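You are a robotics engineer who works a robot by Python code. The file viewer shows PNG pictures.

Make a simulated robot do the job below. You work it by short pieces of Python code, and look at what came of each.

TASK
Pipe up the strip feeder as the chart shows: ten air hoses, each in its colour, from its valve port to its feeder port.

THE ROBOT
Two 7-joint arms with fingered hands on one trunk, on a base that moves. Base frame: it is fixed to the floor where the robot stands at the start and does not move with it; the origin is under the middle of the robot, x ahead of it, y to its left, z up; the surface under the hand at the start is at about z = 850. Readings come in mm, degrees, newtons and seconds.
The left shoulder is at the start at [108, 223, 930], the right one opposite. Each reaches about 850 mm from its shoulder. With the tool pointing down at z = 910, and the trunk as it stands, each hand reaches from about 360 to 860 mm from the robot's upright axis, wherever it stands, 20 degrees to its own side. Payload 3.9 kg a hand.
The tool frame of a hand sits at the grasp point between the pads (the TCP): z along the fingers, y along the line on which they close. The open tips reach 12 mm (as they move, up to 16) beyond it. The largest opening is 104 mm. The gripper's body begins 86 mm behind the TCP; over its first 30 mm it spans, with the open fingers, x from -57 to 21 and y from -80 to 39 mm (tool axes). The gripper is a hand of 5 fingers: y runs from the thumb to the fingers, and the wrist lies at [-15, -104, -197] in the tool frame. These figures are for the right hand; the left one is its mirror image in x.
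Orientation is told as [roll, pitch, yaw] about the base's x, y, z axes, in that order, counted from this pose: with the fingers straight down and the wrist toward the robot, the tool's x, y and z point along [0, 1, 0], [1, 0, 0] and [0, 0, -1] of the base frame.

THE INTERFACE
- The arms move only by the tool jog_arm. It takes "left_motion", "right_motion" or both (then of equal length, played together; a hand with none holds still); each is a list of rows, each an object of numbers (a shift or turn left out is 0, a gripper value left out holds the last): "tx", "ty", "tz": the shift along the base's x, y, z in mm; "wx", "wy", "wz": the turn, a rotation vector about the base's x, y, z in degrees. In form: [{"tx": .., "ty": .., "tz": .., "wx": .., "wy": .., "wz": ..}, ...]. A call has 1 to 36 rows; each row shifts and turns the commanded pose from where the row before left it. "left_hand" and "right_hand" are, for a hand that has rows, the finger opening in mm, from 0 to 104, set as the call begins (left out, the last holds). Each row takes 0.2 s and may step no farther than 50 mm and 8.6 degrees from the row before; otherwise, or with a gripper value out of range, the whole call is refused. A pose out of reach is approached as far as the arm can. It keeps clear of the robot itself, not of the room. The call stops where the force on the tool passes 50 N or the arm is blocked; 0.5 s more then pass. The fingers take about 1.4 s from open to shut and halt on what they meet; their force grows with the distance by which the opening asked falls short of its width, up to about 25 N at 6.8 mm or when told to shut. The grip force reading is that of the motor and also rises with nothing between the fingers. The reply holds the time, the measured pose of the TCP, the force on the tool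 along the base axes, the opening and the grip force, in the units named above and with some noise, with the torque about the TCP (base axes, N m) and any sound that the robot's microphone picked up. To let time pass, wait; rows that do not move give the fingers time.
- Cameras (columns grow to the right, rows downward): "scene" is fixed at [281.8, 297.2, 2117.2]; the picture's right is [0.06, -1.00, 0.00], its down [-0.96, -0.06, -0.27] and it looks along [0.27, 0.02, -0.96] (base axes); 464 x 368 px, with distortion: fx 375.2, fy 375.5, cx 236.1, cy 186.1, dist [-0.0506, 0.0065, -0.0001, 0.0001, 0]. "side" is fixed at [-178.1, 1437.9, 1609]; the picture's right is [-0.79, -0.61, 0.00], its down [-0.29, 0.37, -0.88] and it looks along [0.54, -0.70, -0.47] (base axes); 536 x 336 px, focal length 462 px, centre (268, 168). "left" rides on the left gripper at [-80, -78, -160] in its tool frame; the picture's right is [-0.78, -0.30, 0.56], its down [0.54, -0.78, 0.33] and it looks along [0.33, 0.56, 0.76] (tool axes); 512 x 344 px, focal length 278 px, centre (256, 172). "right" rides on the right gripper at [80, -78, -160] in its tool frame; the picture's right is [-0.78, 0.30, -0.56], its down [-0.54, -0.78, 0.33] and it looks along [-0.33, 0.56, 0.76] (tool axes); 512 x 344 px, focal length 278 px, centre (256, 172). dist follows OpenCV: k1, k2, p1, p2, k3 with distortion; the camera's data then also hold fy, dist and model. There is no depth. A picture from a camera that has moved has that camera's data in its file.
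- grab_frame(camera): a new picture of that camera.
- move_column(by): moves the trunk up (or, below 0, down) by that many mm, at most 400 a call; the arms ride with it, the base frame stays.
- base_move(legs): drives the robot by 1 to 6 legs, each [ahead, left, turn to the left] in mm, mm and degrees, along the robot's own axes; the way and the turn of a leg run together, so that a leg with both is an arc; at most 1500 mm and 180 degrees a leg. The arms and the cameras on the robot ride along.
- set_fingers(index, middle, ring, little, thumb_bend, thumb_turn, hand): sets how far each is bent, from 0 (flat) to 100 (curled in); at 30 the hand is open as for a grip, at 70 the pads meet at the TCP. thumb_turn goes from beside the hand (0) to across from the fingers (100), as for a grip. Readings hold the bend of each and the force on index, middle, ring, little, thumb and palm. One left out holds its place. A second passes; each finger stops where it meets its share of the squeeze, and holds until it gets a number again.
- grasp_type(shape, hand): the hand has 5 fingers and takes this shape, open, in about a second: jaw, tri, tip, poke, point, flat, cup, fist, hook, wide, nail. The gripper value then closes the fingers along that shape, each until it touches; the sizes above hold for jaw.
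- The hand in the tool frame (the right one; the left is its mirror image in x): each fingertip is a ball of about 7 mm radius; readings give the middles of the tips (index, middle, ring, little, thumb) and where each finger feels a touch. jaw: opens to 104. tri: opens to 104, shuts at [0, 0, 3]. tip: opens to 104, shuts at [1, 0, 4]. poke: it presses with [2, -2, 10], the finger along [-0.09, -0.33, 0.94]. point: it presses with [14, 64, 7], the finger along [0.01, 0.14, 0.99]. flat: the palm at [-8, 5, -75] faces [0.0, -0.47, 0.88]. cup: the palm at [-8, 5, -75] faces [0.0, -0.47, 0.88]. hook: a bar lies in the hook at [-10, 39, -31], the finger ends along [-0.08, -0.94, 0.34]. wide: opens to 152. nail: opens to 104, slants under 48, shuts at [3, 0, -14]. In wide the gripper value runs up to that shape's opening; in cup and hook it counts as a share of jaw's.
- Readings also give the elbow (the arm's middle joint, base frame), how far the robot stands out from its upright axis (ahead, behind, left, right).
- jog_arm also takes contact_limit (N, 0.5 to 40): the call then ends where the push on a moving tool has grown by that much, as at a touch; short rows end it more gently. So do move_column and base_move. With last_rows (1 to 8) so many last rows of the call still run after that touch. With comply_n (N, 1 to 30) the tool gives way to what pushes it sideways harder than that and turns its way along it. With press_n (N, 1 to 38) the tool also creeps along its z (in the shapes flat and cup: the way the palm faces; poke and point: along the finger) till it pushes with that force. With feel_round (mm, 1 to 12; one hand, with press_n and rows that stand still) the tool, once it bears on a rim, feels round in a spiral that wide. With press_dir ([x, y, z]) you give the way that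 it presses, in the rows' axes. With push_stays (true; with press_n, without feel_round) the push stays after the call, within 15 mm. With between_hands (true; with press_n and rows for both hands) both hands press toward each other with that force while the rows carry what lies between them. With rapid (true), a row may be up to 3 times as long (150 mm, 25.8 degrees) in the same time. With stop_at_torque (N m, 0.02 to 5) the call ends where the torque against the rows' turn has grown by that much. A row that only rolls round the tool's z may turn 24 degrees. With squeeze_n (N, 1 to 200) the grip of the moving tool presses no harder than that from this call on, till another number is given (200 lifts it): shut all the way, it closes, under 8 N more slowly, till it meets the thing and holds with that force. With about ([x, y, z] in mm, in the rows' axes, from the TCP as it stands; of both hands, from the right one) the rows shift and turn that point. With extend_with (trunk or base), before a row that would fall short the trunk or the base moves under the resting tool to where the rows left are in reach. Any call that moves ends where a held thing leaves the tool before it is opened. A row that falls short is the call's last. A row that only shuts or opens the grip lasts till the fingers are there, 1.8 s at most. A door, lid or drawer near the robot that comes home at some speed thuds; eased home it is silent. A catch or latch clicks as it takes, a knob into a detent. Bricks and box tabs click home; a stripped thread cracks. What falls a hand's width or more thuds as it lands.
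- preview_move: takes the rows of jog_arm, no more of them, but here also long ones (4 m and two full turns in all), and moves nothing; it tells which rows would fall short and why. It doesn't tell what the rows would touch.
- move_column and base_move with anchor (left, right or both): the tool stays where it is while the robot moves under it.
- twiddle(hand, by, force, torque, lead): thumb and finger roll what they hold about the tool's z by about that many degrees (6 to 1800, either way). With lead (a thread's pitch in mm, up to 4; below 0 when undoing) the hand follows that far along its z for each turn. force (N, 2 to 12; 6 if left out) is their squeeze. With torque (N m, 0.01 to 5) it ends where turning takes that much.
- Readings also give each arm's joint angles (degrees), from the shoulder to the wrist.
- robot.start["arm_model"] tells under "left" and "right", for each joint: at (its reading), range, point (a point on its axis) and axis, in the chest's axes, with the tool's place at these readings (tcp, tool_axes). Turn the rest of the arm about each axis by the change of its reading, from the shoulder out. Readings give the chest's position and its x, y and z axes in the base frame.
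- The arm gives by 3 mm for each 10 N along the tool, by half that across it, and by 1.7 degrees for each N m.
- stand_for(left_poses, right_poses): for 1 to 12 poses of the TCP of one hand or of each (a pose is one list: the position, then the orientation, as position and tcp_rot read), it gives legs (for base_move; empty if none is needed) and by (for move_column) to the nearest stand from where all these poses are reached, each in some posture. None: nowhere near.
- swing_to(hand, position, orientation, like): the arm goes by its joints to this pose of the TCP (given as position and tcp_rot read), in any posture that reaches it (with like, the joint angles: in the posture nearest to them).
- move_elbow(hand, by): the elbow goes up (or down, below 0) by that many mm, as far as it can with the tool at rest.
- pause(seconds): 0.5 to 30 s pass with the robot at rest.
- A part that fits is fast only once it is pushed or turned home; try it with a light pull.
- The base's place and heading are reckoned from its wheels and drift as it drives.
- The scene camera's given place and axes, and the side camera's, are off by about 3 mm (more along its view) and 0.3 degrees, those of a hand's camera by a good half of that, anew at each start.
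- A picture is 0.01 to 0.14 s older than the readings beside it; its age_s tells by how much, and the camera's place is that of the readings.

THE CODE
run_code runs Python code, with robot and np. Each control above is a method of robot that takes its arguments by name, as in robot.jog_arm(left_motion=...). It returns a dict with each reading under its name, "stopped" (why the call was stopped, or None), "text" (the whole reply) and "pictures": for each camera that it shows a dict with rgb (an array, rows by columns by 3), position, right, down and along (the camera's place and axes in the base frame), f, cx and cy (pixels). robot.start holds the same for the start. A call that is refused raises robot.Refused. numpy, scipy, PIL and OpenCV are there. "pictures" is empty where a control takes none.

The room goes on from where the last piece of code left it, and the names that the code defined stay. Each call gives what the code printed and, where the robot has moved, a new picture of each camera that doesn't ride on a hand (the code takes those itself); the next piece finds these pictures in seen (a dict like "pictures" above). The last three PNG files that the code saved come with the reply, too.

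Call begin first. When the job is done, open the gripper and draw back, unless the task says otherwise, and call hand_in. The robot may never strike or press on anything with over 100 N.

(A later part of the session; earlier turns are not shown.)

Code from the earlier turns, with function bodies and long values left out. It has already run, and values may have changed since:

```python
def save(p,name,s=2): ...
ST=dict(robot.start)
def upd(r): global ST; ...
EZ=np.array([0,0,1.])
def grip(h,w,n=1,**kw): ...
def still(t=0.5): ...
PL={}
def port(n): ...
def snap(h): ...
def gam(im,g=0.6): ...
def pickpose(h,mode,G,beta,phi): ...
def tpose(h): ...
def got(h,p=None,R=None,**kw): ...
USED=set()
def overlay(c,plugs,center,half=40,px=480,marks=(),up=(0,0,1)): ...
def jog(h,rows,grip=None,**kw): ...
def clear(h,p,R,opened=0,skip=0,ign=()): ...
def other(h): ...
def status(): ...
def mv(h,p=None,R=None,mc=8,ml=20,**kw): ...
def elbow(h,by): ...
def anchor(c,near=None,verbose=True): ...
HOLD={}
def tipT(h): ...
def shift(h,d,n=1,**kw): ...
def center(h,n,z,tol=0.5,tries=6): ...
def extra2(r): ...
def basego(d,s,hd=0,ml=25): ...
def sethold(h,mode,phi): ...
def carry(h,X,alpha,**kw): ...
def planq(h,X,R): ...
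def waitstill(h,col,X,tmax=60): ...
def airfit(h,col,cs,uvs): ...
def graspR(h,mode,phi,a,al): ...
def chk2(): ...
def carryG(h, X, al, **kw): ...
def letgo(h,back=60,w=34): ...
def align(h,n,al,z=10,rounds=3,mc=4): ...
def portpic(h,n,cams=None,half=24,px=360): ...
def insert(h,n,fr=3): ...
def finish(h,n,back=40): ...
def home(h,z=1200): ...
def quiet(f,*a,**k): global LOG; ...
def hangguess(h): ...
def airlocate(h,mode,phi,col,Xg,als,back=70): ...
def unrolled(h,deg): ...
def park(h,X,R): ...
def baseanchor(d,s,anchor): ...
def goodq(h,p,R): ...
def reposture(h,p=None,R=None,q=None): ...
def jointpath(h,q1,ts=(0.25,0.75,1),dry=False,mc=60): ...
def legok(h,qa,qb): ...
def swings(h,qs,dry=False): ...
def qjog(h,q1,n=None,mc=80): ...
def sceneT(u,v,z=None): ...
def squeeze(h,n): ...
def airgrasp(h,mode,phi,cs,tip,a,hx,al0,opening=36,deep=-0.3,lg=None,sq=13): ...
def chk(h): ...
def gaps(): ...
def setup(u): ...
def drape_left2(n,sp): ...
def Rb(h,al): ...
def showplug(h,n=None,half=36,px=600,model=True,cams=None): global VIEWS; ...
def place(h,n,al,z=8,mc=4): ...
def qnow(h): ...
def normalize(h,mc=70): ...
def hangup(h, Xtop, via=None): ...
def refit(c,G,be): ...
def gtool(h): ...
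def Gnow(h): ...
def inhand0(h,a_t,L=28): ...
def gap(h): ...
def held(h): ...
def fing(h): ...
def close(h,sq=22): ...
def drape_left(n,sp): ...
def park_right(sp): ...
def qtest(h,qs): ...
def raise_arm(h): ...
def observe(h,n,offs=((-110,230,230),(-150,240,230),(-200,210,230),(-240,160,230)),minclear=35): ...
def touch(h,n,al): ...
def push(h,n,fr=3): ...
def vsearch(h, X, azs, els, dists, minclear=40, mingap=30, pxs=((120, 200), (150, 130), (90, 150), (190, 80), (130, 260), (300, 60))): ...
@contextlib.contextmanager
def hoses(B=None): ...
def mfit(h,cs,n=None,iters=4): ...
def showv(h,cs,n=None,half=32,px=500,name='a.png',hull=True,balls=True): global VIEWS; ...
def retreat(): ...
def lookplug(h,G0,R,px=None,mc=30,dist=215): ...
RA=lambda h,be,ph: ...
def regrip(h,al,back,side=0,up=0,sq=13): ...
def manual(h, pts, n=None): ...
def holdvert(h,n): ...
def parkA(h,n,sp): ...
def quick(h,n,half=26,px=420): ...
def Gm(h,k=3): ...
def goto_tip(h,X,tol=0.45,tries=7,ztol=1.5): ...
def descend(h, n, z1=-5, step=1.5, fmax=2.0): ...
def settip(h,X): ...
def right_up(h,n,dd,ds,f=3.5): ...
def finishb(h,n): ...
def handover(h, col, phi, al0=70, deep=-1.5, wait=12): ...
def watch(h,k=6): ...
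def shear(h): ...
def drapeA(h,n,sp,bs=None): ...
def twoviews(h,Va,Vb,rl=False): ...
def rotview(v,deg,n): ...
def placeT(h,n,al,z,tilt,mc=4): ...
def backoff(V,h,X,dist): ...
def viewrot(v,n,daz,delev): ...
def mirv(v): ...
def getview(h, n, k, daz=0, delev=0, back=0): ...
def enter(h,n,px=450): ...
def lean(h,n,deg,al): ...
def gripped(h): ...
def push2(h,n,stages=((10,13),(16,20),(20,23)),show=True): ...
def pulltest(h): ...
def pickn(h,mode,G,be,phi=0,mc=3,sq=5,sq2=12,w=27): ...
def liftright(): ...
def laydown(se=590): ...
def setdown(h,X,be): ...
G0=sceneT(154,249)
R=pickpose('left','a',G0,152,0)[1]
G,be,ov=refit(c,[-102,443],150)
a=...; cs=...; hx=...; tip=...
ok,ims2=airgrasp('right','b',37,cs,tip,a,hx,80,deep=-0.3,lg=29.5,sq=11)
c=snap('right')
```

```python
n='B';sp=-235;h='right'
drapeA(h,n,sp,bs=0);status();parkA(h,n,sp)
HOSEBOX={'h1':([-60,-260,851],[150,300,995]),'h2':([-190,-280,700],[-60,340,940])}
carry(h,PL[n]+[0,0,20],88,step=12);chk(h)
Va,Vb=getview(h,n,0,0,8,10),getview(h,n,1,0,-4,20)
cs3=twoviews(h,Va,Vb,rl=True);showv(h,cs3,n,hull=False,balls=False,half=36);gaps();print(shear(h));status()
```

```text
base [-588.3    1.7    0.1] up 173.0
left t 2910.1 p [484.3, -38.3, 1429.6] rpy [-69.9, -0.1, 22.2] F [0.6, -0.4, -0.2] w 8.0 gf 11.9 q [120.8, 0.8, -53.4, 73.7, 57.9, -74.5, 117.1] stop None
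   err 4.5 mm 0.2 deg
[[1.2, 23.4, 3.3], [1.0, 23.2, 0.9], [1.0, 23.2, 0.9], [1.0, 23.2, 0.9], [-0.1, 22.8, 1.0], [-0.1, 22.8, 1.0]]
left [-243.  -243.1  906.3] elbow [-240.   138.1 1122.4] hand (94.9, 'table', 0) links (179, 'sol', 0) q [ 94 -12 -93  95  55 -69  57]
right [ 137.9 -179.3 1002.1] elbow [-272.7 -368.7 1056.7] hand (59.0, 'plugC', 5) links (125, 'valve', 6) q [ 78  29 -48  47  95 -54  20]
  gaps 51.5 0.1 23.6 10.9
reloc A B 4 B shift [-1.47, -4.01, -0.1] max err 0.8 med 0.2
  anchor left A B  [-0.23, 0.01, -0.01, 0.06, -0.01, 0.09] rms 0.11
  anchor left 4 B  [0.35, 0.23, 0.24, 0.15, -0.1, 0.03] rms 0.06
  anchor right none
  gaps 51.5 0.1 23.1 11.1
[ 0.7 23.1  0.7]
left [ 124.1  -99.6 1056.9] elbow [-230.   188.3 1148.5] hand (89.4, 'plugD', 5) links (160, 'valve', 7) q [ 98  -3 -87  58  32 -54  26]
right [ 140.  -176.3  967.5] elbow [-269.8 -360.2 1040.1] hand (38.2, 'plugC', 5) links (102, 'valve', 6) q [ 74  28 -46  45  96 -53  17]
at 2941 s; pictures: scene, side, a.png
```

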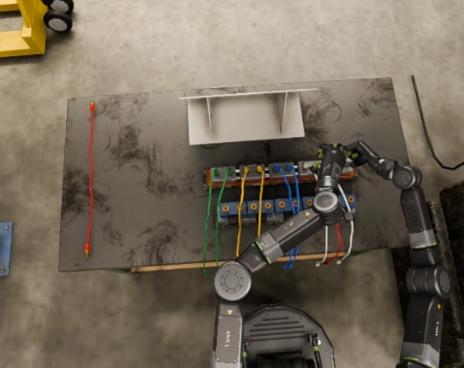

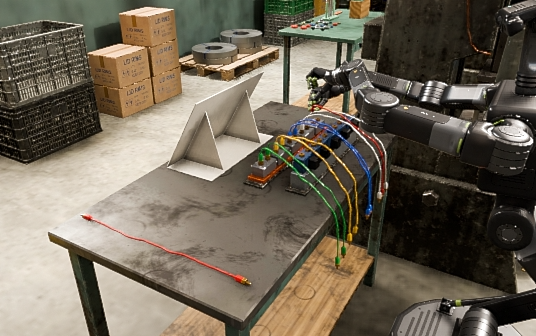

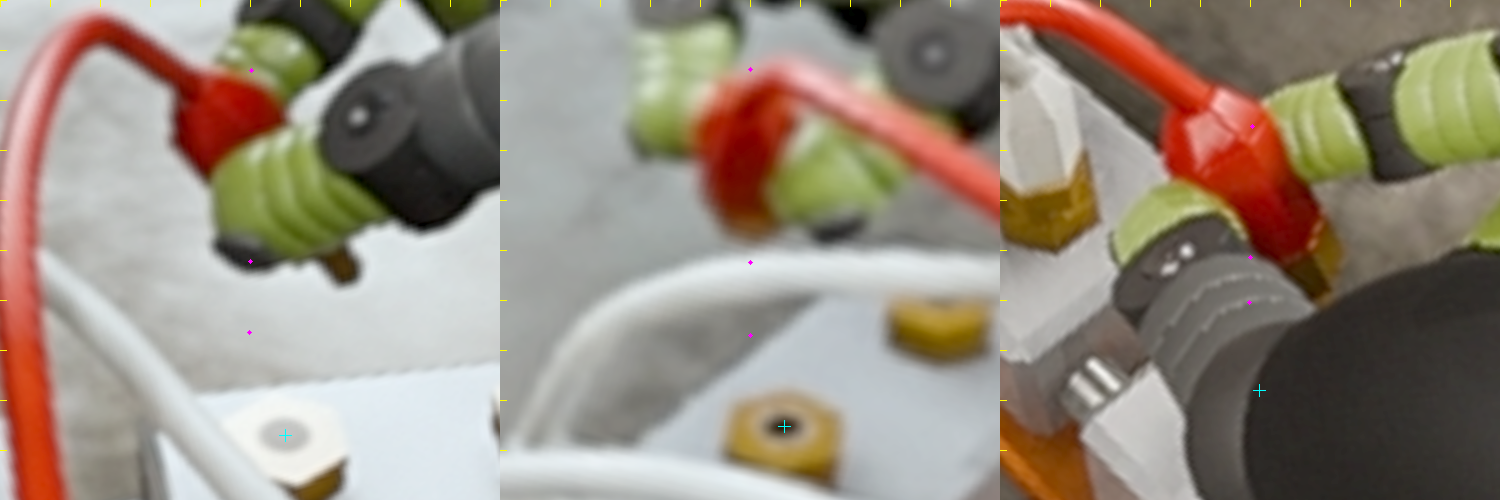

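```python
HOLD[h]=(gtool(h)+29*np.array([-1,0,0.05]),np.array([-0.999,0,0.05]))
manual(h,[(0,345,272),(44.6,197,82),(None,742,215),(44.6,1207,102),(None,1302,262)],n)
showv(h,cs3,n,balls=False,half=40);save(seen['scene']['rgb'][135:285,270:400],'b.png',4)
```

```text
tip [ 9.4 -9.7 22.5] tilt d 7.5 s -29.9 | phi 4.9 L 32.3 off [0.7 3.9 1.2] res [-2.3, 1.4, -1.8, 2.2, 3.6, 0.5, -0.4, 2.5]
at 2941 s; pictures: a.png, b.png
```

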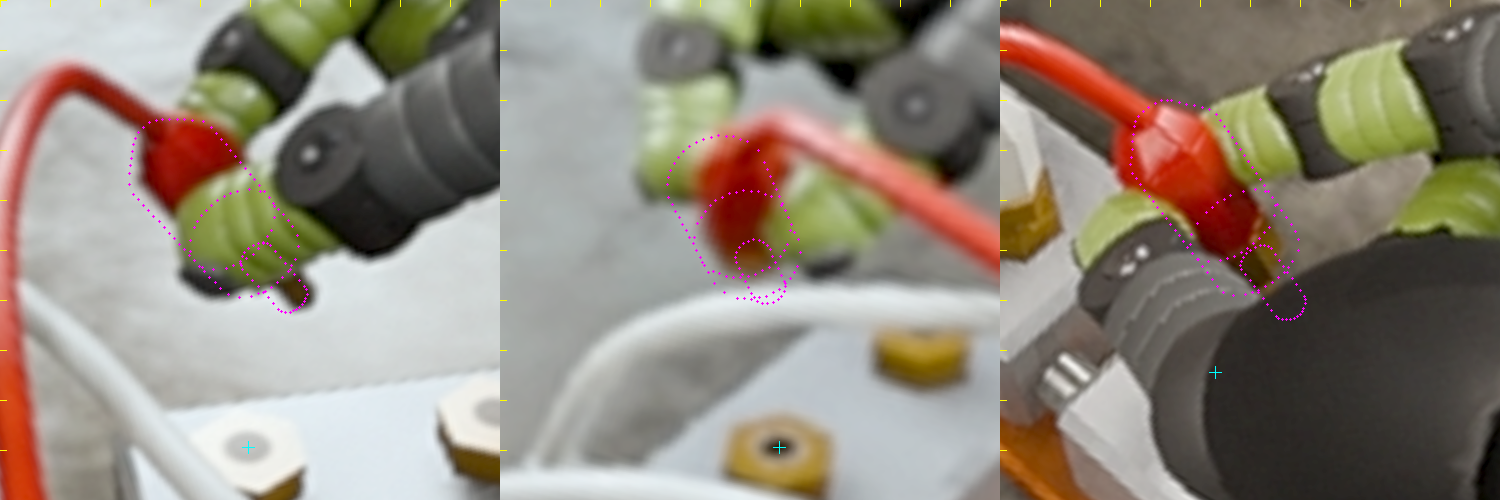

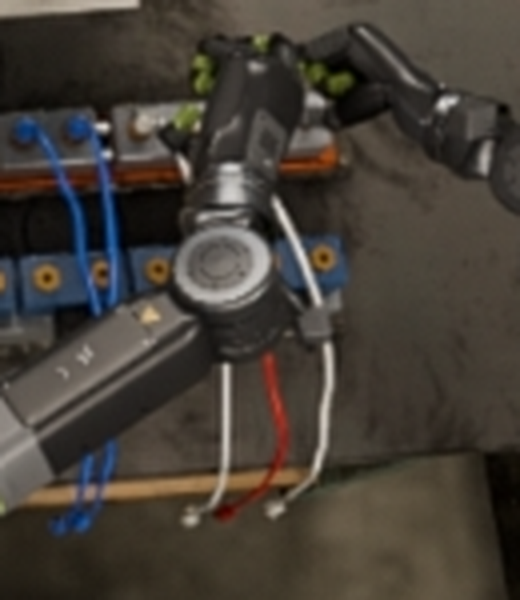

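```python
HOLD[h]=(gtool(h)+30*np.array([-0.997,0.03,0.05]),np.array([-0.997,0.03,0.05]))
print(tipT(h)-Gnow(h))
R=tpose(h)[1];dG=tipT(h)-Gnow(h)
def toG(h,X,**kw): p,R=tpose(h);return mv(h,p+np.array(X,float)-Gnow(h),R,**kw)
toG(h,np.array([135,-203,932])-dG,step=12,mc=2);toG(h,np.array([135,-203,922])-dG,step=6,mc=2);still()
Vc=getview(h,'A',0,0,-2,10);Vc=(Vc[0]+[0,15,0],Vc[1])
with hoses(): mv('left',*Vc,mc=15)
still();c=anchor(snap('left'));showv(h,[c,snap(h)],'A',balls=False,hull=False,half=40);print(tipT(h),Gnow(h))
```

```text
[  0.2 -16.6 -24.9]
  anchor left A  [0.25, 0.43, -0.12, -0.03, 0.02, 0.02] rms 0.01
[ 134.8 -202.2  922.5] [ 134.6 -185.5  946.6]
at 2947 s; pictures: scene, side, a.png
```

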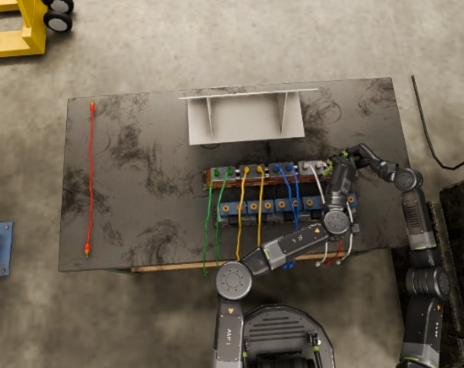

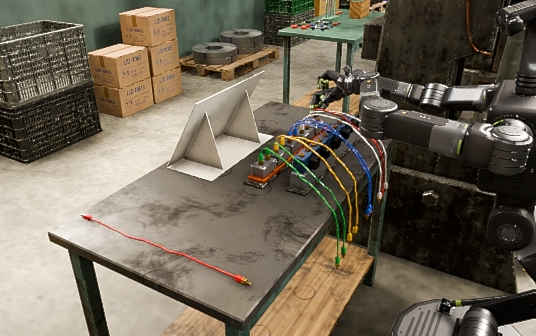

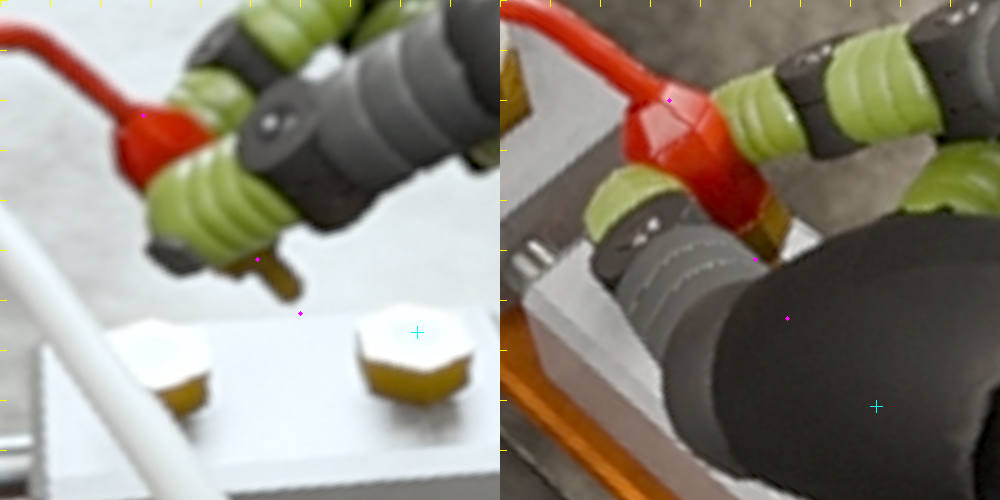

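```python
shift(h,[-3,-3,-6],3);r=shift(h,[0,0,-5.5],5,contact_limit=1.5);print(r['stopped'] is not None,Gnow(h),ST[h+'_force'])
ims=[]
def pic(n,half=36,px=330,dz=16):
    c=snap(other(h));return gam(overlay(c,[],port(n)+[0,0,dz],half=half,px=px)['ov'],0.8)
ims.append(pic('A'))
r=shift(h,[0,-12,2],8,contact_limit=4);print(r['stopped'] is not None,Gnow(h),ST[h+'_force'],shear(h));ims.append(pic('A'))
r=shift(h,[0,-9,2],6,contact_limit=4);print(r['stopped'] is not None,Gnow(h),ST[h+'_force'],shear(h));ims.append(pic('A'))
save(np.hstack(ims),'a.png',1.3)
```

```text
False [ 130.8 -188.4  935.5] [0.3, 0.1, 0.0]
False [ 130.4 -199.1  937. ] [-0.7, 2.4, -0.8] [ 0.1 23.7  1.3]
False [ 132.  -209.4  939.5] [-0.9, 0.3, -0.3] [ 0.1 23.7  1.3]
at 2953 s; pictures: scene, side, a.png
```

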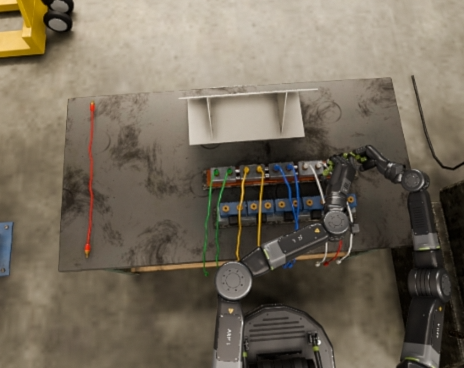

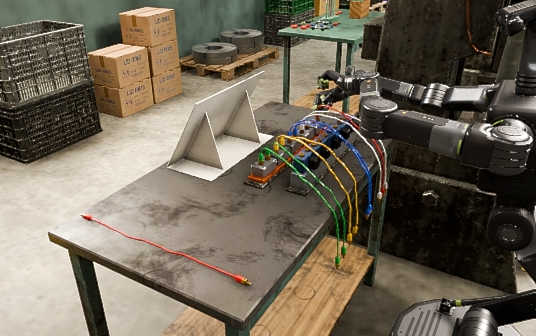

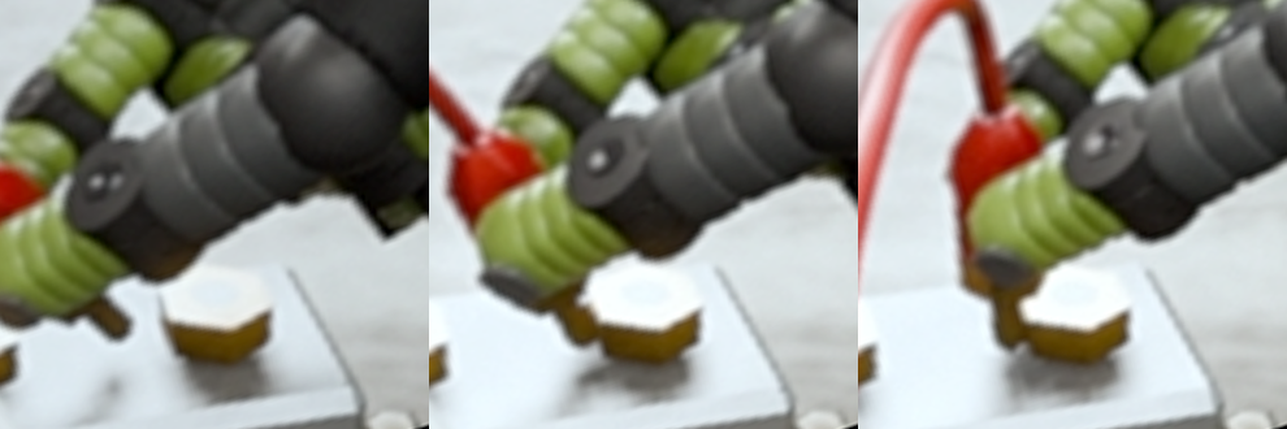

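```python
r=shift(h,[0,-5,0],4,contact_limit=4);print(r['stopped'] is not None,Gnow(h),ST[h+'_force'],shear(h))
shift(h,[0,3,14],4);sethold(h,'b',41);HOLD[h]=(HOLD[h][0]+HOLD[h][1]*0,HOLD[h][1])
p,R=tpose(h);mv(h,p+PL[n]+[0,0,10]-tipT(h),R,step=10,mc=2);still()
cs3=twoviews(h,Va,Vb);showv(h,cs3,n,hull=False,balls=False,half=32);gaps();print(shear(h))
```

```text
False [ 133.8 -212.2  939.1] [-1.1, 2.7, 0.5] [ 1.5 23.3  2.2]
  gaps 51.5 0.0 24.0 11.1
[ 1.9 23.9  1.3]
at 2963 s; pictures: scene, side, a.png
```

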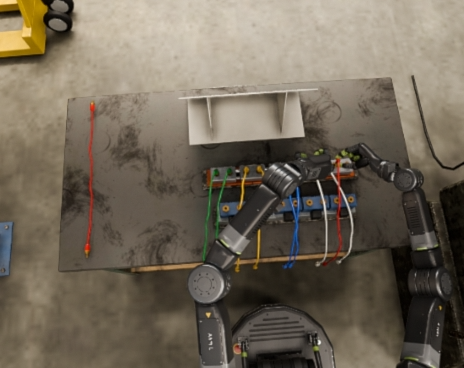

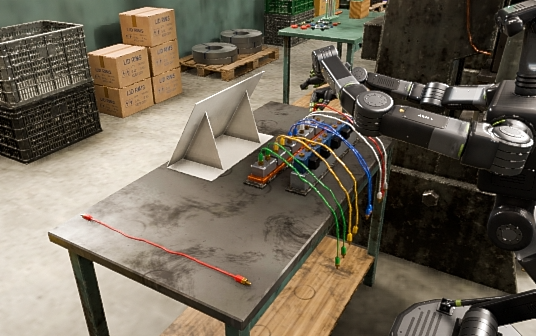

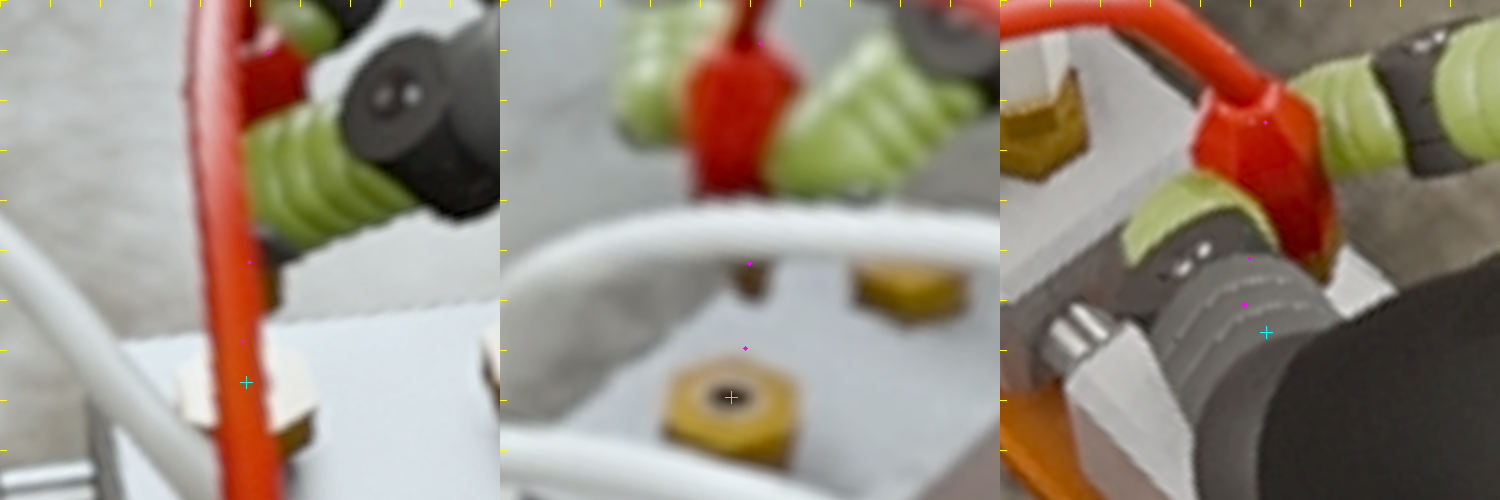

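```python
Va=getview(h,n,0,-12,4,10)
cs3=twoviews(h,Va,Vb);showv(h,cs3,n,hull=False,balls=False,half=32);gaps();print(shear(h));status()
```

```text
gaps 51.5 0.1 23.2 11.1
[ 0.7 23.1  2.1]
left [  99.1 -109.1 1055. ] elbow [-232.4  161.9 1149.2] hand (90.9, 'valve', 6) links (159, 'sol', 7) q [ 99  -9 -90  60  24 -68  40]
right [ 134.8 -181.8  960.1] elbow [-277.6 -368.3 1032. ] hand (32.3, 'feeder', 14) links (102, 'valve', 7) q [ 74  30 -47  47  97 -52  17]
at 2969 s; pictures: scene, side, a.png
```

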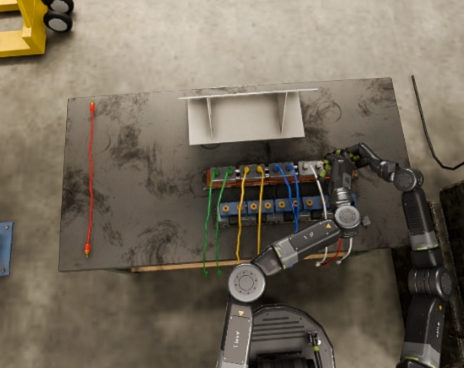

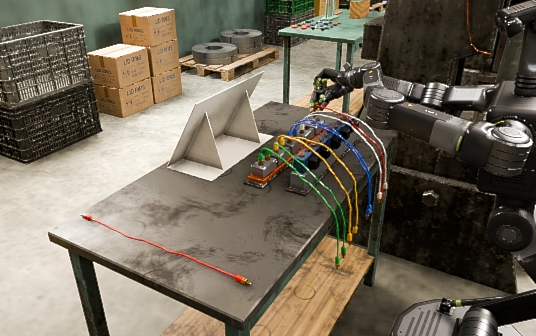

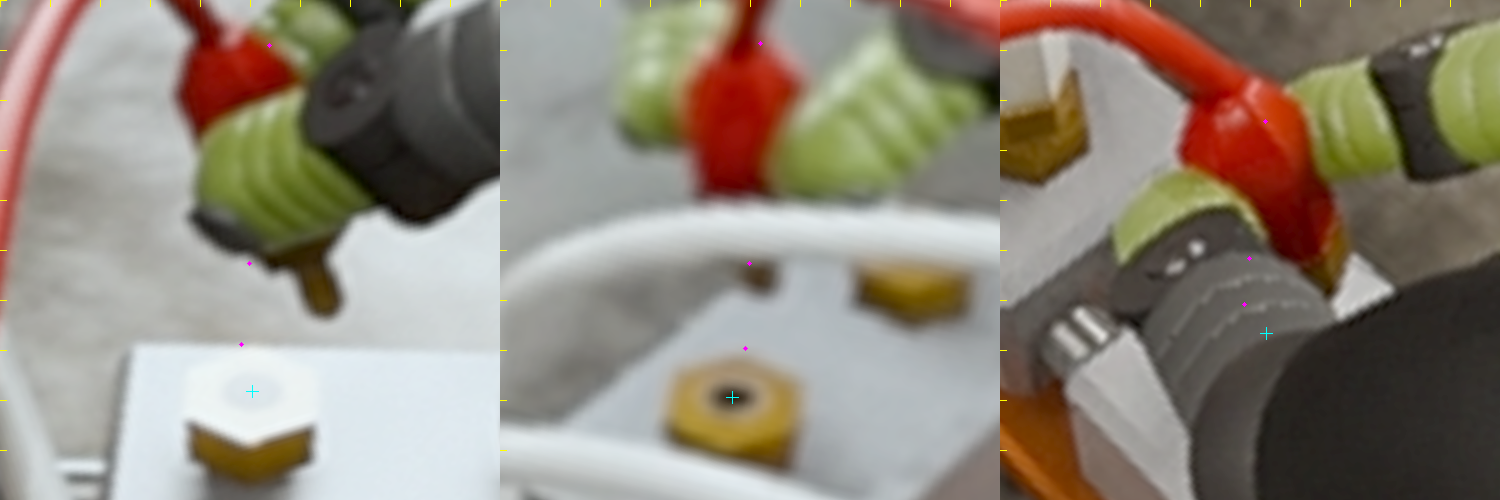

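```python
manual(h,[(0,326,310),(44.6,215,40),(0,762,285),(44.6,742,45)],n)
squeeze(h,15);print(shear(h))
center(h,n,4,tol=0.8,tries=3)
cs3=twoviews(h,Va,Vb);showv(h,cs3[:2],n,hull=False,balls=False,half=28);print(shear(h),tipT(h)-PL[n],clear(h,*tpose(h),skip=1))
```

```text
tip [ 1.6 -9.3 12.9] tilt d 6.2 s -15.9 | phi 20.5 L 30.6 off [-0.3  1.2 -1.1] res [-1.2, -0.2, 1.8, 0.1, 0.7, -1.1, -0.9, 2.0]
[ 4.  22.9  1.5]
  centred [1.1 0.1 4.6] 2
[ 2.  23.1  0.6] [ 1.1 -0.1  4.4] (23.6, 'feeder', 14)
at 2977 s; pictures: scene, side, a.png
```

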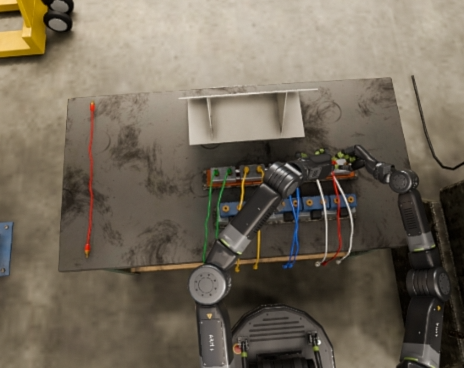

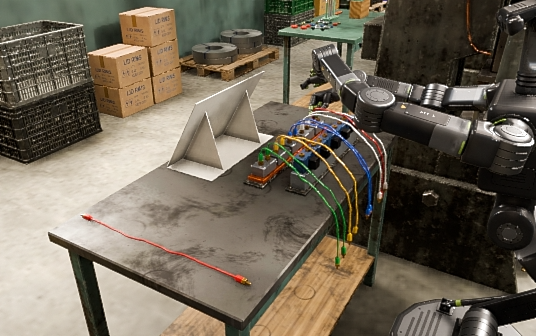

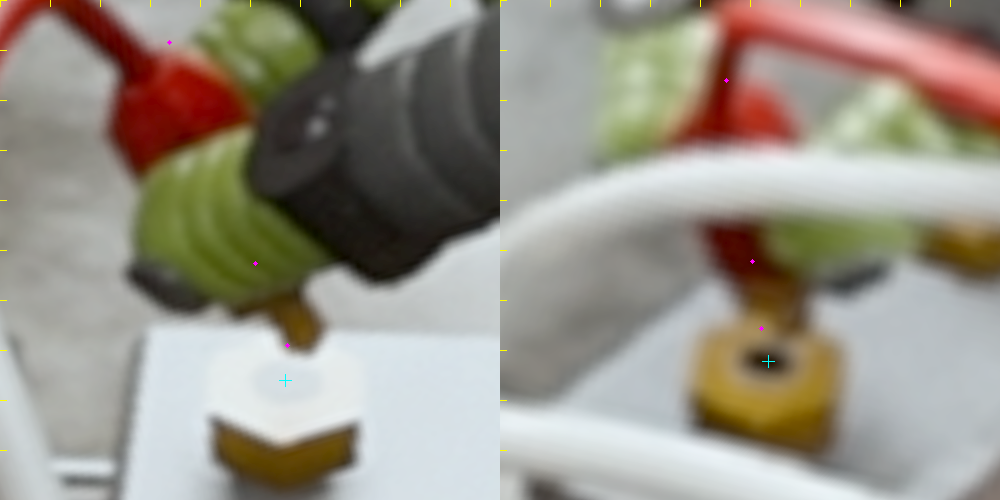

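```python
manual(h,[(0,307,341),(44.6,143,75),(0,790,320)],n)
enter(h,n)
```

```text
tip [-1.  -2.4  5.9] tilt d 10.6 s -21.7 | phi 14.0 L 28.9 off [-0.5 -3.1  0.7] res [-0.4, 1.8, -0.0, -0.2, -0.7, -1.7]
  centred [ 0.2 -0.5  3.8] 1
  touch tip [ 0.1 -0.  -0. ] G [-1.8 10.4 26.5] [0.2, 0.0, 0.7] [ 2.8 22.3  0.2]
at 2980 s; pictures: scene, side, a.png
```

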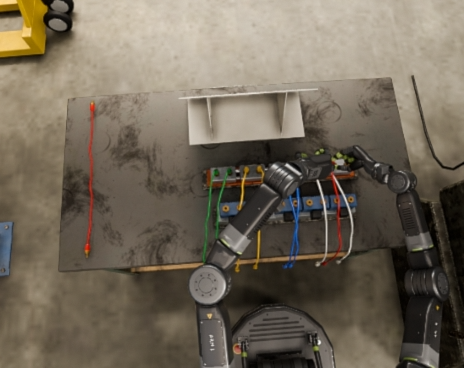

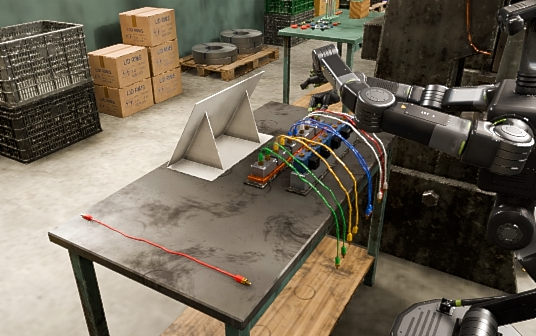

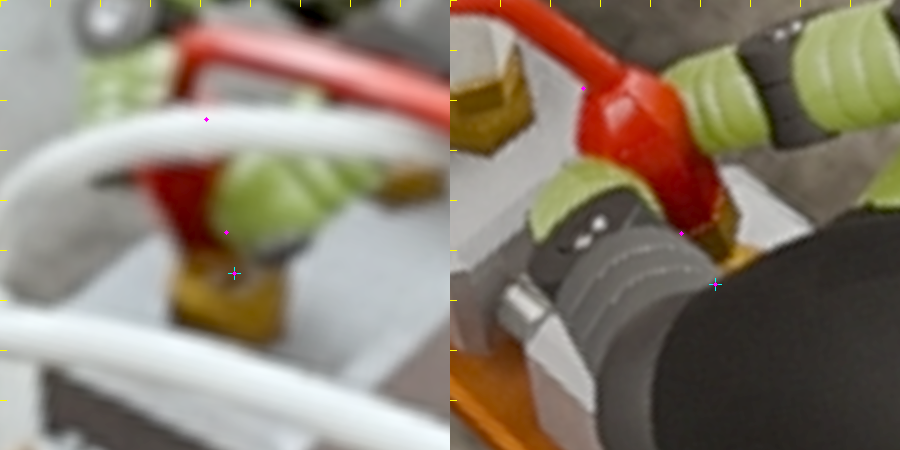

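```python
with hoses(): mv('left',*Va,mc=15)
still();quick(h,n,half=26,px=480)
```

```text
px/mm 9.2 G [-2.1 12.5 27.2] tip [0.2 0.1 0.1] F [0.1, -0.1, -1.2] gap 22.2
at 2983 s; pictures: scene, side, a.png
```

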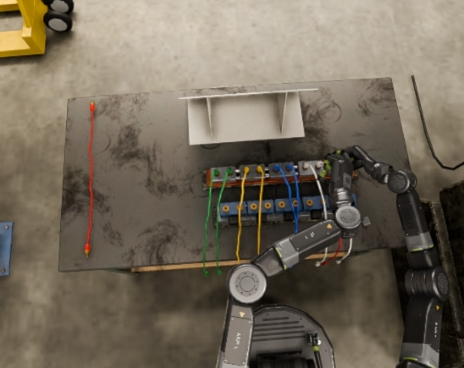

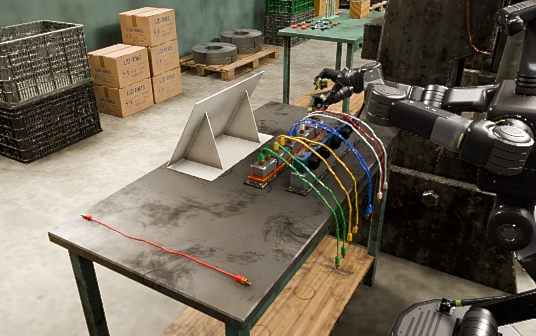

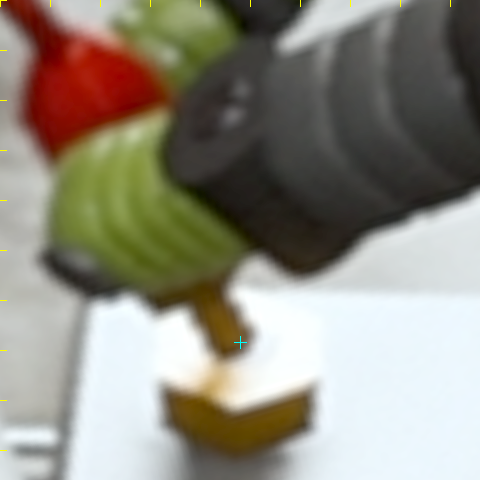

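```python
ims=[]
right_up(h,n,0.8,-6,f=2.5);print(Gnow(h)-PL[n],ST[h+'_force'],shear(h));ims.append(pic(n,26,400,14))
right_up(h,n,0.8,-6,f=3.5);print(Gnow(h)-PL[n],ST[h+'_force'],shear(h));ims.append(pic(n,26,400,14))
save(np.hstack(ims),'a.png',1)
```

```text
[-2.   7.7 27.2] [-1.2, 2.0, 3.3] [ 0.7 22.1  2.3]
[-2.2  1.6 27.5] [-0.3, 3.1, 1.9] [ 0.4 21.3  1.4]
at 2988 s; pictures: scene, side, a.png
```

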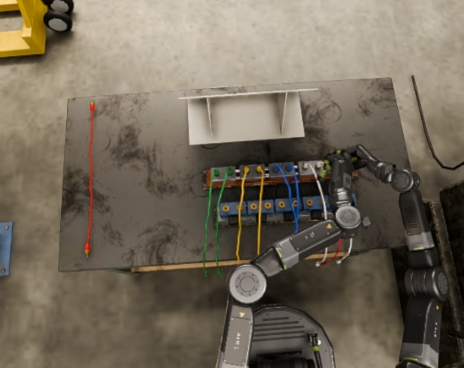

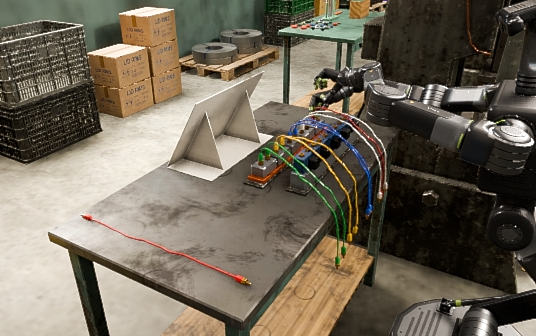

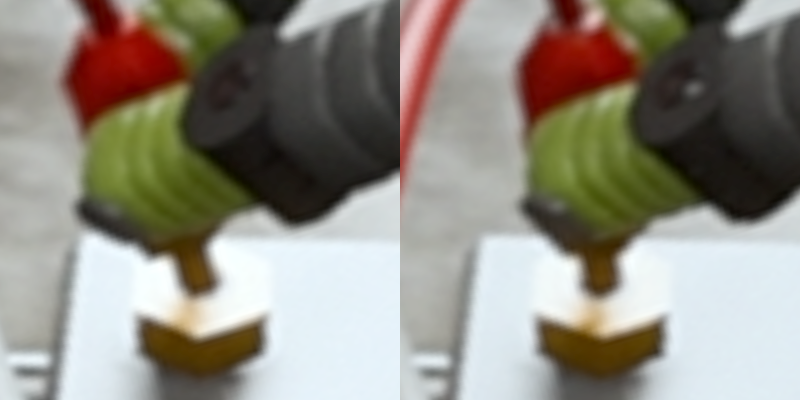

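```python
right_up(h,n,1.0,-2.8,f=5);print(Gnow(h)-PL[n],ST[h+'_force'],shear(h))
cs3=twoviews(h,Va,getview(h,n,1,0,4,20));showv(h,cs3[:2],n,balls=False,half=32,hull=False,px=450);print(shear(h),'G',Gnow(h)-PL[n],ST[h+'_force'])
```

```text
[-0.2 -1.8 25.4] [-2.0, 2.6, 3.2] [ 0.4 21.3  1.4]
[-0.2 22.2  1. ] G [-0.7 -0.9 24.4] [-1.6, 2.9, 2.8]
at 2994 s; pictures: scene, side, a.png
```

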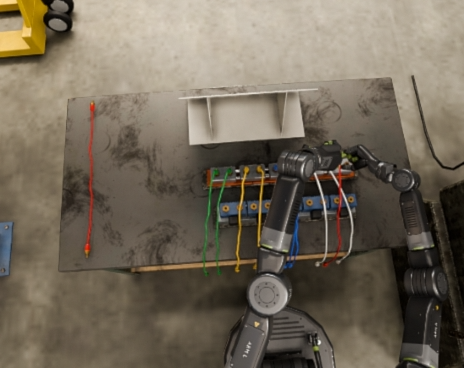

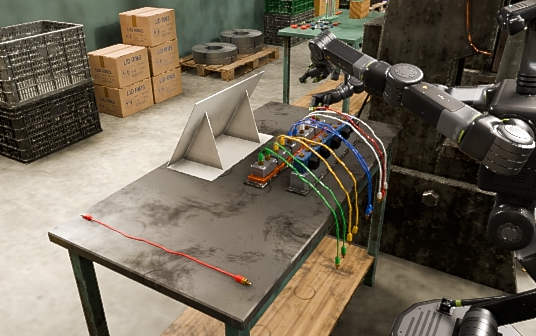

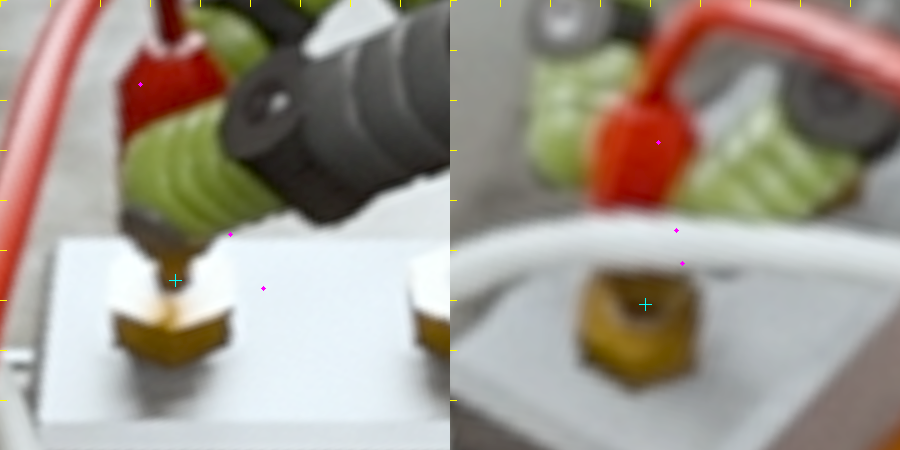

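```python
p,R=tpose(h);HOLD[h]=(R.T@(np.array([PL[n][0],PL[n][1],Gnow(h)[2]-29])-p),R.T@(-EZ))
print(push2(h,n,stages=((10,15),(16,20),(20,23))));status()
```

```text
press 10 [ 1.1 -1.1 -6.8] [-1.5, 2.0, 8.9] [-0.2 22.2  1. ]
  press 16 [ 0.4 -1.9 -9.1] [-2.5, 2.5, 14.6] [ 0.  22.1  0.1]
  press 20 [  1.7   0.1 -14.8] [-1.8, 3.1, 18.3] [-1.1 21.9  0.3]
  G [ 0.5 -1.4 14.7]
False
left [ 122.9  -85.8 1101.6] elbow [-258.8  106.  1205.1] hand (135.9, 'plugC', 0) links (236, 'valve', 4) q [ 108  -19  -74    1  108  -65 -108]
right [ 139.4 -183.4  931.9] elbow [-275.8 -353.7 1025.8] hand (4.7, 'feeder', 0) links (86, 'valve', 7) q [ 71  27 -44  41  98 -51   9]
at 3001 s; pictures: scene, side, a.png
```

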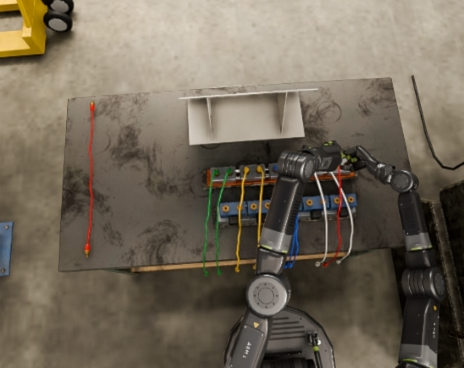

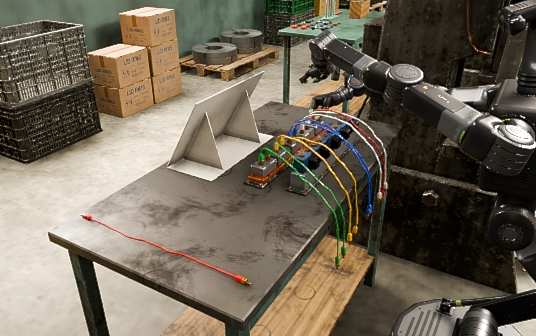

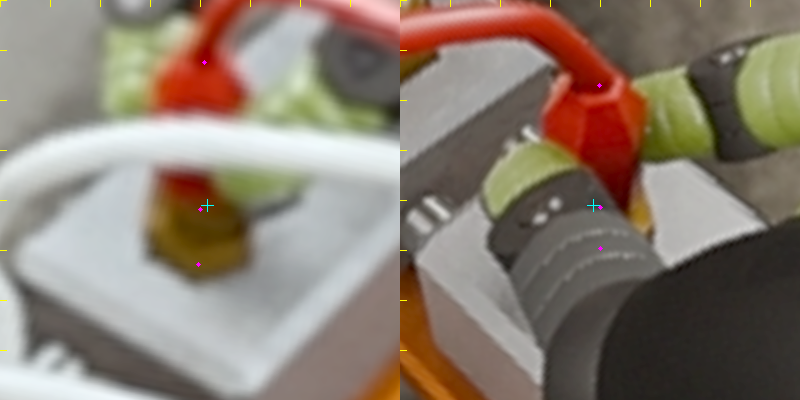

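```python
SOUNDS=[]
_upd0=upd if '_upd0' not in globals() else _upd0
def upd(r):
    r=_upd0(r)
    for l in r['text'].split('\n'):
        if 'heard' in l: SOUNDS.append((ST.get('time'),l.strip()))
    return r
with hoses(): mv('left',*getview(h,n,0,10,-2,10),mc=15)
still();ims=[pic(n,30,420,14)]
r=jog(h,[{}]*6,press_n=22,press_dir=[0,0,-1]);extra2(r);print(tipT(h)-PL[n],ST[h+'_force'],shear(h),SOUNDS);ims.append(pic(n,30,420,14))
save(np.hstack(ims),'a.png',1)
```

```text
left hand would fall short: row 1 (row 1: joint 4 at its end (1 is at the shoulder); short by 5.0 mm and 6.0 degrees; another posture of the arm reaches the last pose; with extend_with the robot looks for a place from which the rows are in reach)
left fingertips at the last pose, as now bent (base frame): [[684.0, 40.0, 1072.0], [645.0, 61.0, 1086.0], [643.0, 73.0, 1100.0], [642.0, 80.0, 1110.0], [656.0, 76.0, 1049.0]]
Traceback (most recent call last):
  File "code290", line 8, in <module>
    with hoses(): mv('left',*getview(h,n,0,10,-2,10),mc=15)
                  ~~^^^^^^^^^^^^^^^^^^^^^^^^^^^^^^^^^^^^^^^
  File "code50", line 25, in mv
    r=got(h,p,R,**kw);lk=linkclear(h,ST[h+'_joint angles'])
  File "code37", line 19, in got
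    def got(h,p=None,R=None,**kw): return go(h,None if p is None else W(p),None if R is None else RW(R),**kw)
                                          ~~^^^^^^^^^^^^^^^^^^^^^^^^^^^^^^^^^^^^^^^^^^^^^^^^^^^^^^^^^^^^^^^^^
  File "code28", line 7, in go
    if not t.startswith('every row'): print(t); raise Stop('unreachable')
                                                ^^^^^^^^^^^^^^^^^^^^^^^^^
Stop: unreachable
at 3001 s; pictures: scene, side
```

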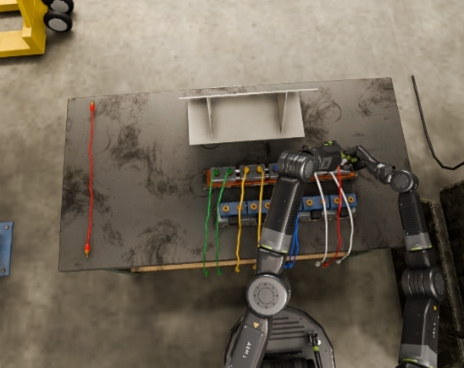

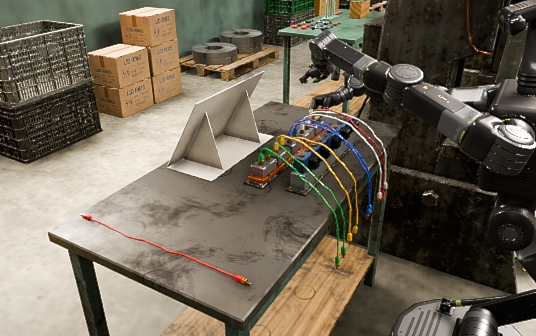

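```python
shift('left',[-45,20,0],4);print(np.round(qnow('left')))
with hoses(): mv('left',*getview(h,n,0,10,-2,10),mc=15)
still();ims=[pic(n,30,420,14)]
r=jog(h,[{}]*6,press_n=22,press_dir=[0,0,-1]);extra2(r);print(tipT(h)-PL[n],ST[h+'_force'],shear(h),SOUNDS);ims.append(pic(n,30,420,14))
save(np.hstack(ims),'a.png',1);status()
```

```text
[ 108.  -18.  -74.    4.  108.  -66. -106.]
[  3.7  -0.4 -14.5] [-1.1, 1.2, 20.8] [-2.7 22.6 -0.3] []
left [ 113.4  -94.5 1052.2] elbow [-228.1  241.2 1112.1] hand (82.2, 'sol', 23) links (132, 'sol', 7) q [ 91   6 -84  71  17 -45  29]
right [ 141.3 -184.   932.1] elbow [-272.  -355.4 1022.1] hand (4.9, 'feeder', 0) links (86, 'valve', 7) q [ 71  27 -44  41  98 -51   9]
at 3007 s; pictures: scene, side, a.png
```

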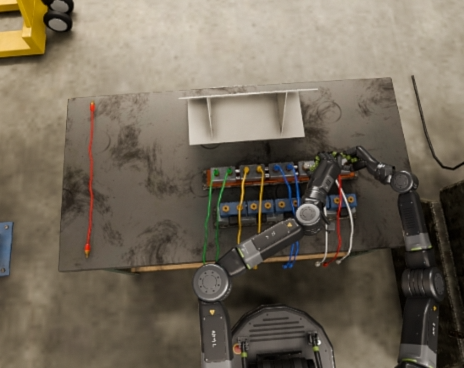

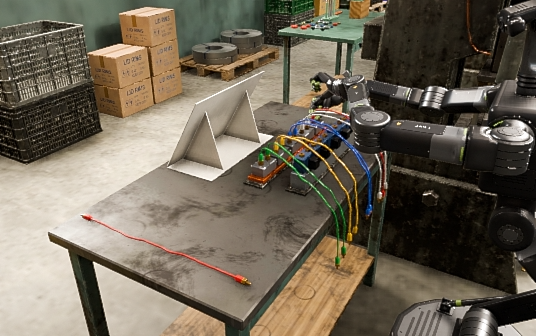

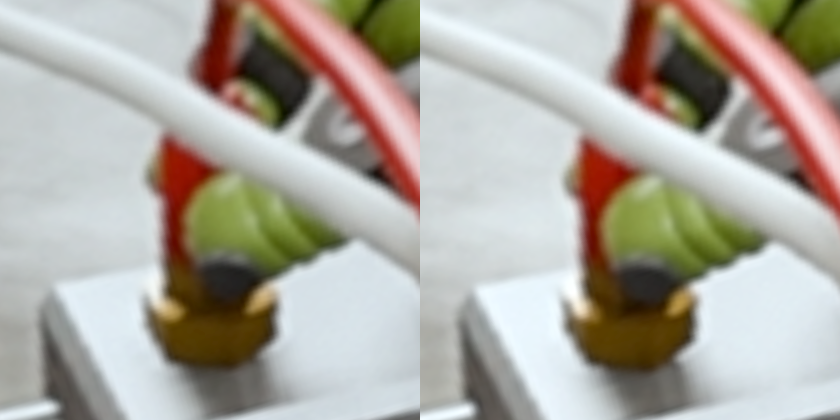

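```python
def pulltest(h,Ft=3):
    z0=None
    for i in range(30):
        r=jog(h,[dict(tz=1.5 if ST[h+'_force'][2]<3 else 2.5)]+[{}]*2)
        F=ST[h+'_force'][2]
        if z0 is None and F<3: z0=Gnow(h)[2]
        if F<-Ft or (z0 is not None and Gnow(h)[2]-z0>6): break
    print('  pull F %.1f dz %.1f'%(F,Gnow(h)[2]-(z0 or 0)));extra2(r);return F<-Ft
print(pulltest(h,9));save(pic(n,30,420,14),'a.png',1);print(SOUNDS)
```

```text
pull F -9.7 dz 1.7
True
[]
at 3017 s; pictures: scene, side, a.png
```

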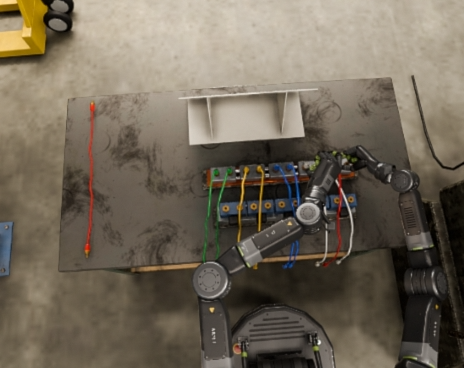

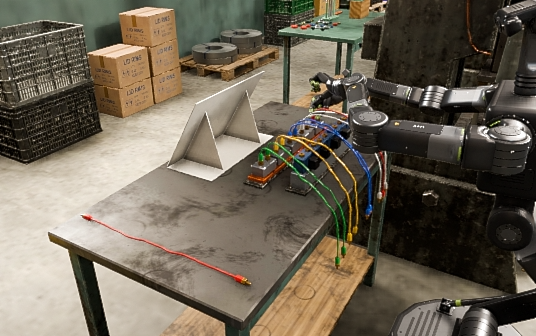

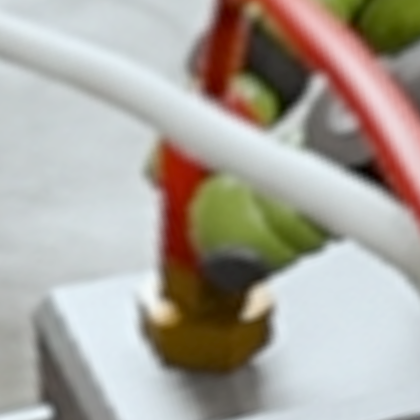

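```python
def releaseb(h,n):
    sg=1 if h=='left' else -1
    jog(h,[dict(tz=-2.5)]);grip(h,26,4);USED.add(n)
    p,R=tpose(h);got(h,p+[0,30*sg,14],R,step=10,contact_limit=6)
    if ST['stopped']: print(ST['stopped'])
    mv(h,p+[10,110*sg,40],R,mc=0,step=20);still()
releaseb(h,n)
c=snap('left');save(gam(overlay(c,[],port(n)+[0,20,20],half=90,px=450)['ov'],0.8),'b.png',1);print(USED)
def retreat2():
    for k in ('left','right'):
        p,R=tpose(k);mv(k,[p[0]-40,p[1]+(60 if k=='left' else 0),max(p[2],1130)],R,step=30)
    basego(-590,150,0)
    for k in ('left','right'): home(k)
retreat2();basego(-560,600,0);setup(170)
G0=sceneT(87,247);print(G0);R=pickpose('left','a',G0,182,0)[1]
mv('left',[-60,760,1120],pickpose('left','a',G0,225,0)[1]);c=lookplug('left',G0,R);status()
```

```text
right t 3022.1 p [717.8, -54.1, 953.5] rpy [53.3, 0.3, 5.3] F [-0.2, 0.1, 0.7] w 29.0 gf 0.1 q [73.3, 29.2, -42.0, 40.5, 97.2, -56.1, 9.4] stop None
   err 6.4 mm 0.4 deg
right hand would fall short: row 2 (row 2: the arm is stretched; short by 17.0 mm and 0.0 degrees; the last pose is in reach with the trunk moved by -50.0 mm; with extend_with the robot looks for a place from which the rows are in reach)
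right fingertips at the last pose, as now bent (base frame): [[758.0, -128.0, 971.0], [737.0, -176.0, 995.0], [736.0, -193.0, 988.0], [736.0, -205.0, 982.0], [716.0, -133.0, 972.0]]
Traceback (most recent call last):
  File "code293", line 6, in releaseb
    mv(h,p+[10,110*sg,40],R,mc=0,step=20);still()
    ~~^^^^^^^^^^^^^^^^^^^^^^^^^^^^^^^^^^^
  File "code50", line 25, in mv
    r=got(h,p,R,**kw);lk=linkclear(h,ST[h+'_joint angles'])
  File "code37", line 19, in got
    def got(h,p=None,R=None,**kw): return go(h,None if p is None else W(p),None if R is None else RW(R),**kw)
                                          ~~^^^^^^^^^^^^^^^^^^^^^^^^^^^^^^^^^^^^^^^^^^^^^^^^^^^^^^^^^^^^^^^^^
  File "code28", line 7, in go
    if not t.startswith('every row'): print(t); raise Stop('unreachable')
                                                ^^^^^^^^^^^^^^^^^^^^^^^^^
Stop: unreachable
at 3022 s; pictures: scene, side
```

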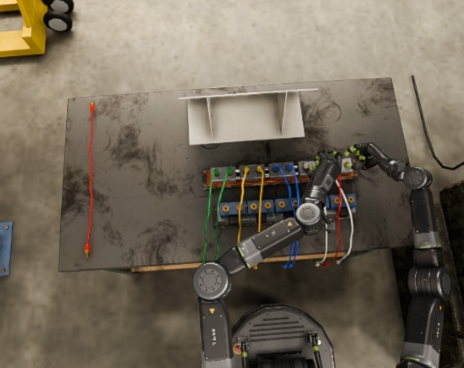

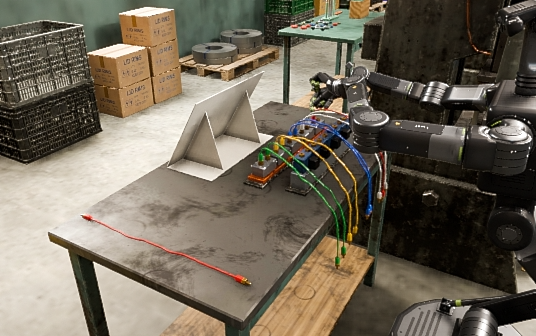

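```python
p,R=tpose('right');mv('right',p+[-15,-35,60],R,mc=0,step=20);still()
c=snap('left');save(gam(overlay(c,[],port(n)+[0,20,20],half=90,px=450)['ov'],0.8),'b.png',1);print(USED)
def retreat2():
    for k in ('left','right'):
        p,R=tpose(k);mv(k,[p[0]-50,p[1]+(60 if k=='left' else 0),max(p[2],1130)],R,step=30)
    basego(-590,150,0)
    for k in ('left','right'): home(k)
retreat2();basego(-560,600,0);setup(170)
G0=sceneT(87,247);print(G0);R=pickpose('left','a',G0,182,0)[1]
mv('left',[-60,760,1120],pickpose('left','a',G0,225,0)[1]);c=lookplug('left',G0,R);status()
```

```text
{'D', 'K', 'E', 'C', 'F', 'J', 'B', 'H', 'G'}
base [-590.5  149.3    0.1] up 170.0
base [-560.7  603.7    0.8] up 172.0
[-76.  677.3 858.5]
left [-29.  651.5 905.2] elbow [-237.6  956.6 1050.2] hand (42.1, 'table', 0) links (189, 'table', 4) q [ 78  26 -66  78  96 -74 -43]
right [-130.1  404.5 1197.6] elbow [-347.9  105.2 1141.6] hand (292.8, 'valve', 14) links (278, 'sol', 0) q [ 94  60 -41 114  93 -87  46]
at 3042 s; pictures: scene, side, b.png, a.png
```

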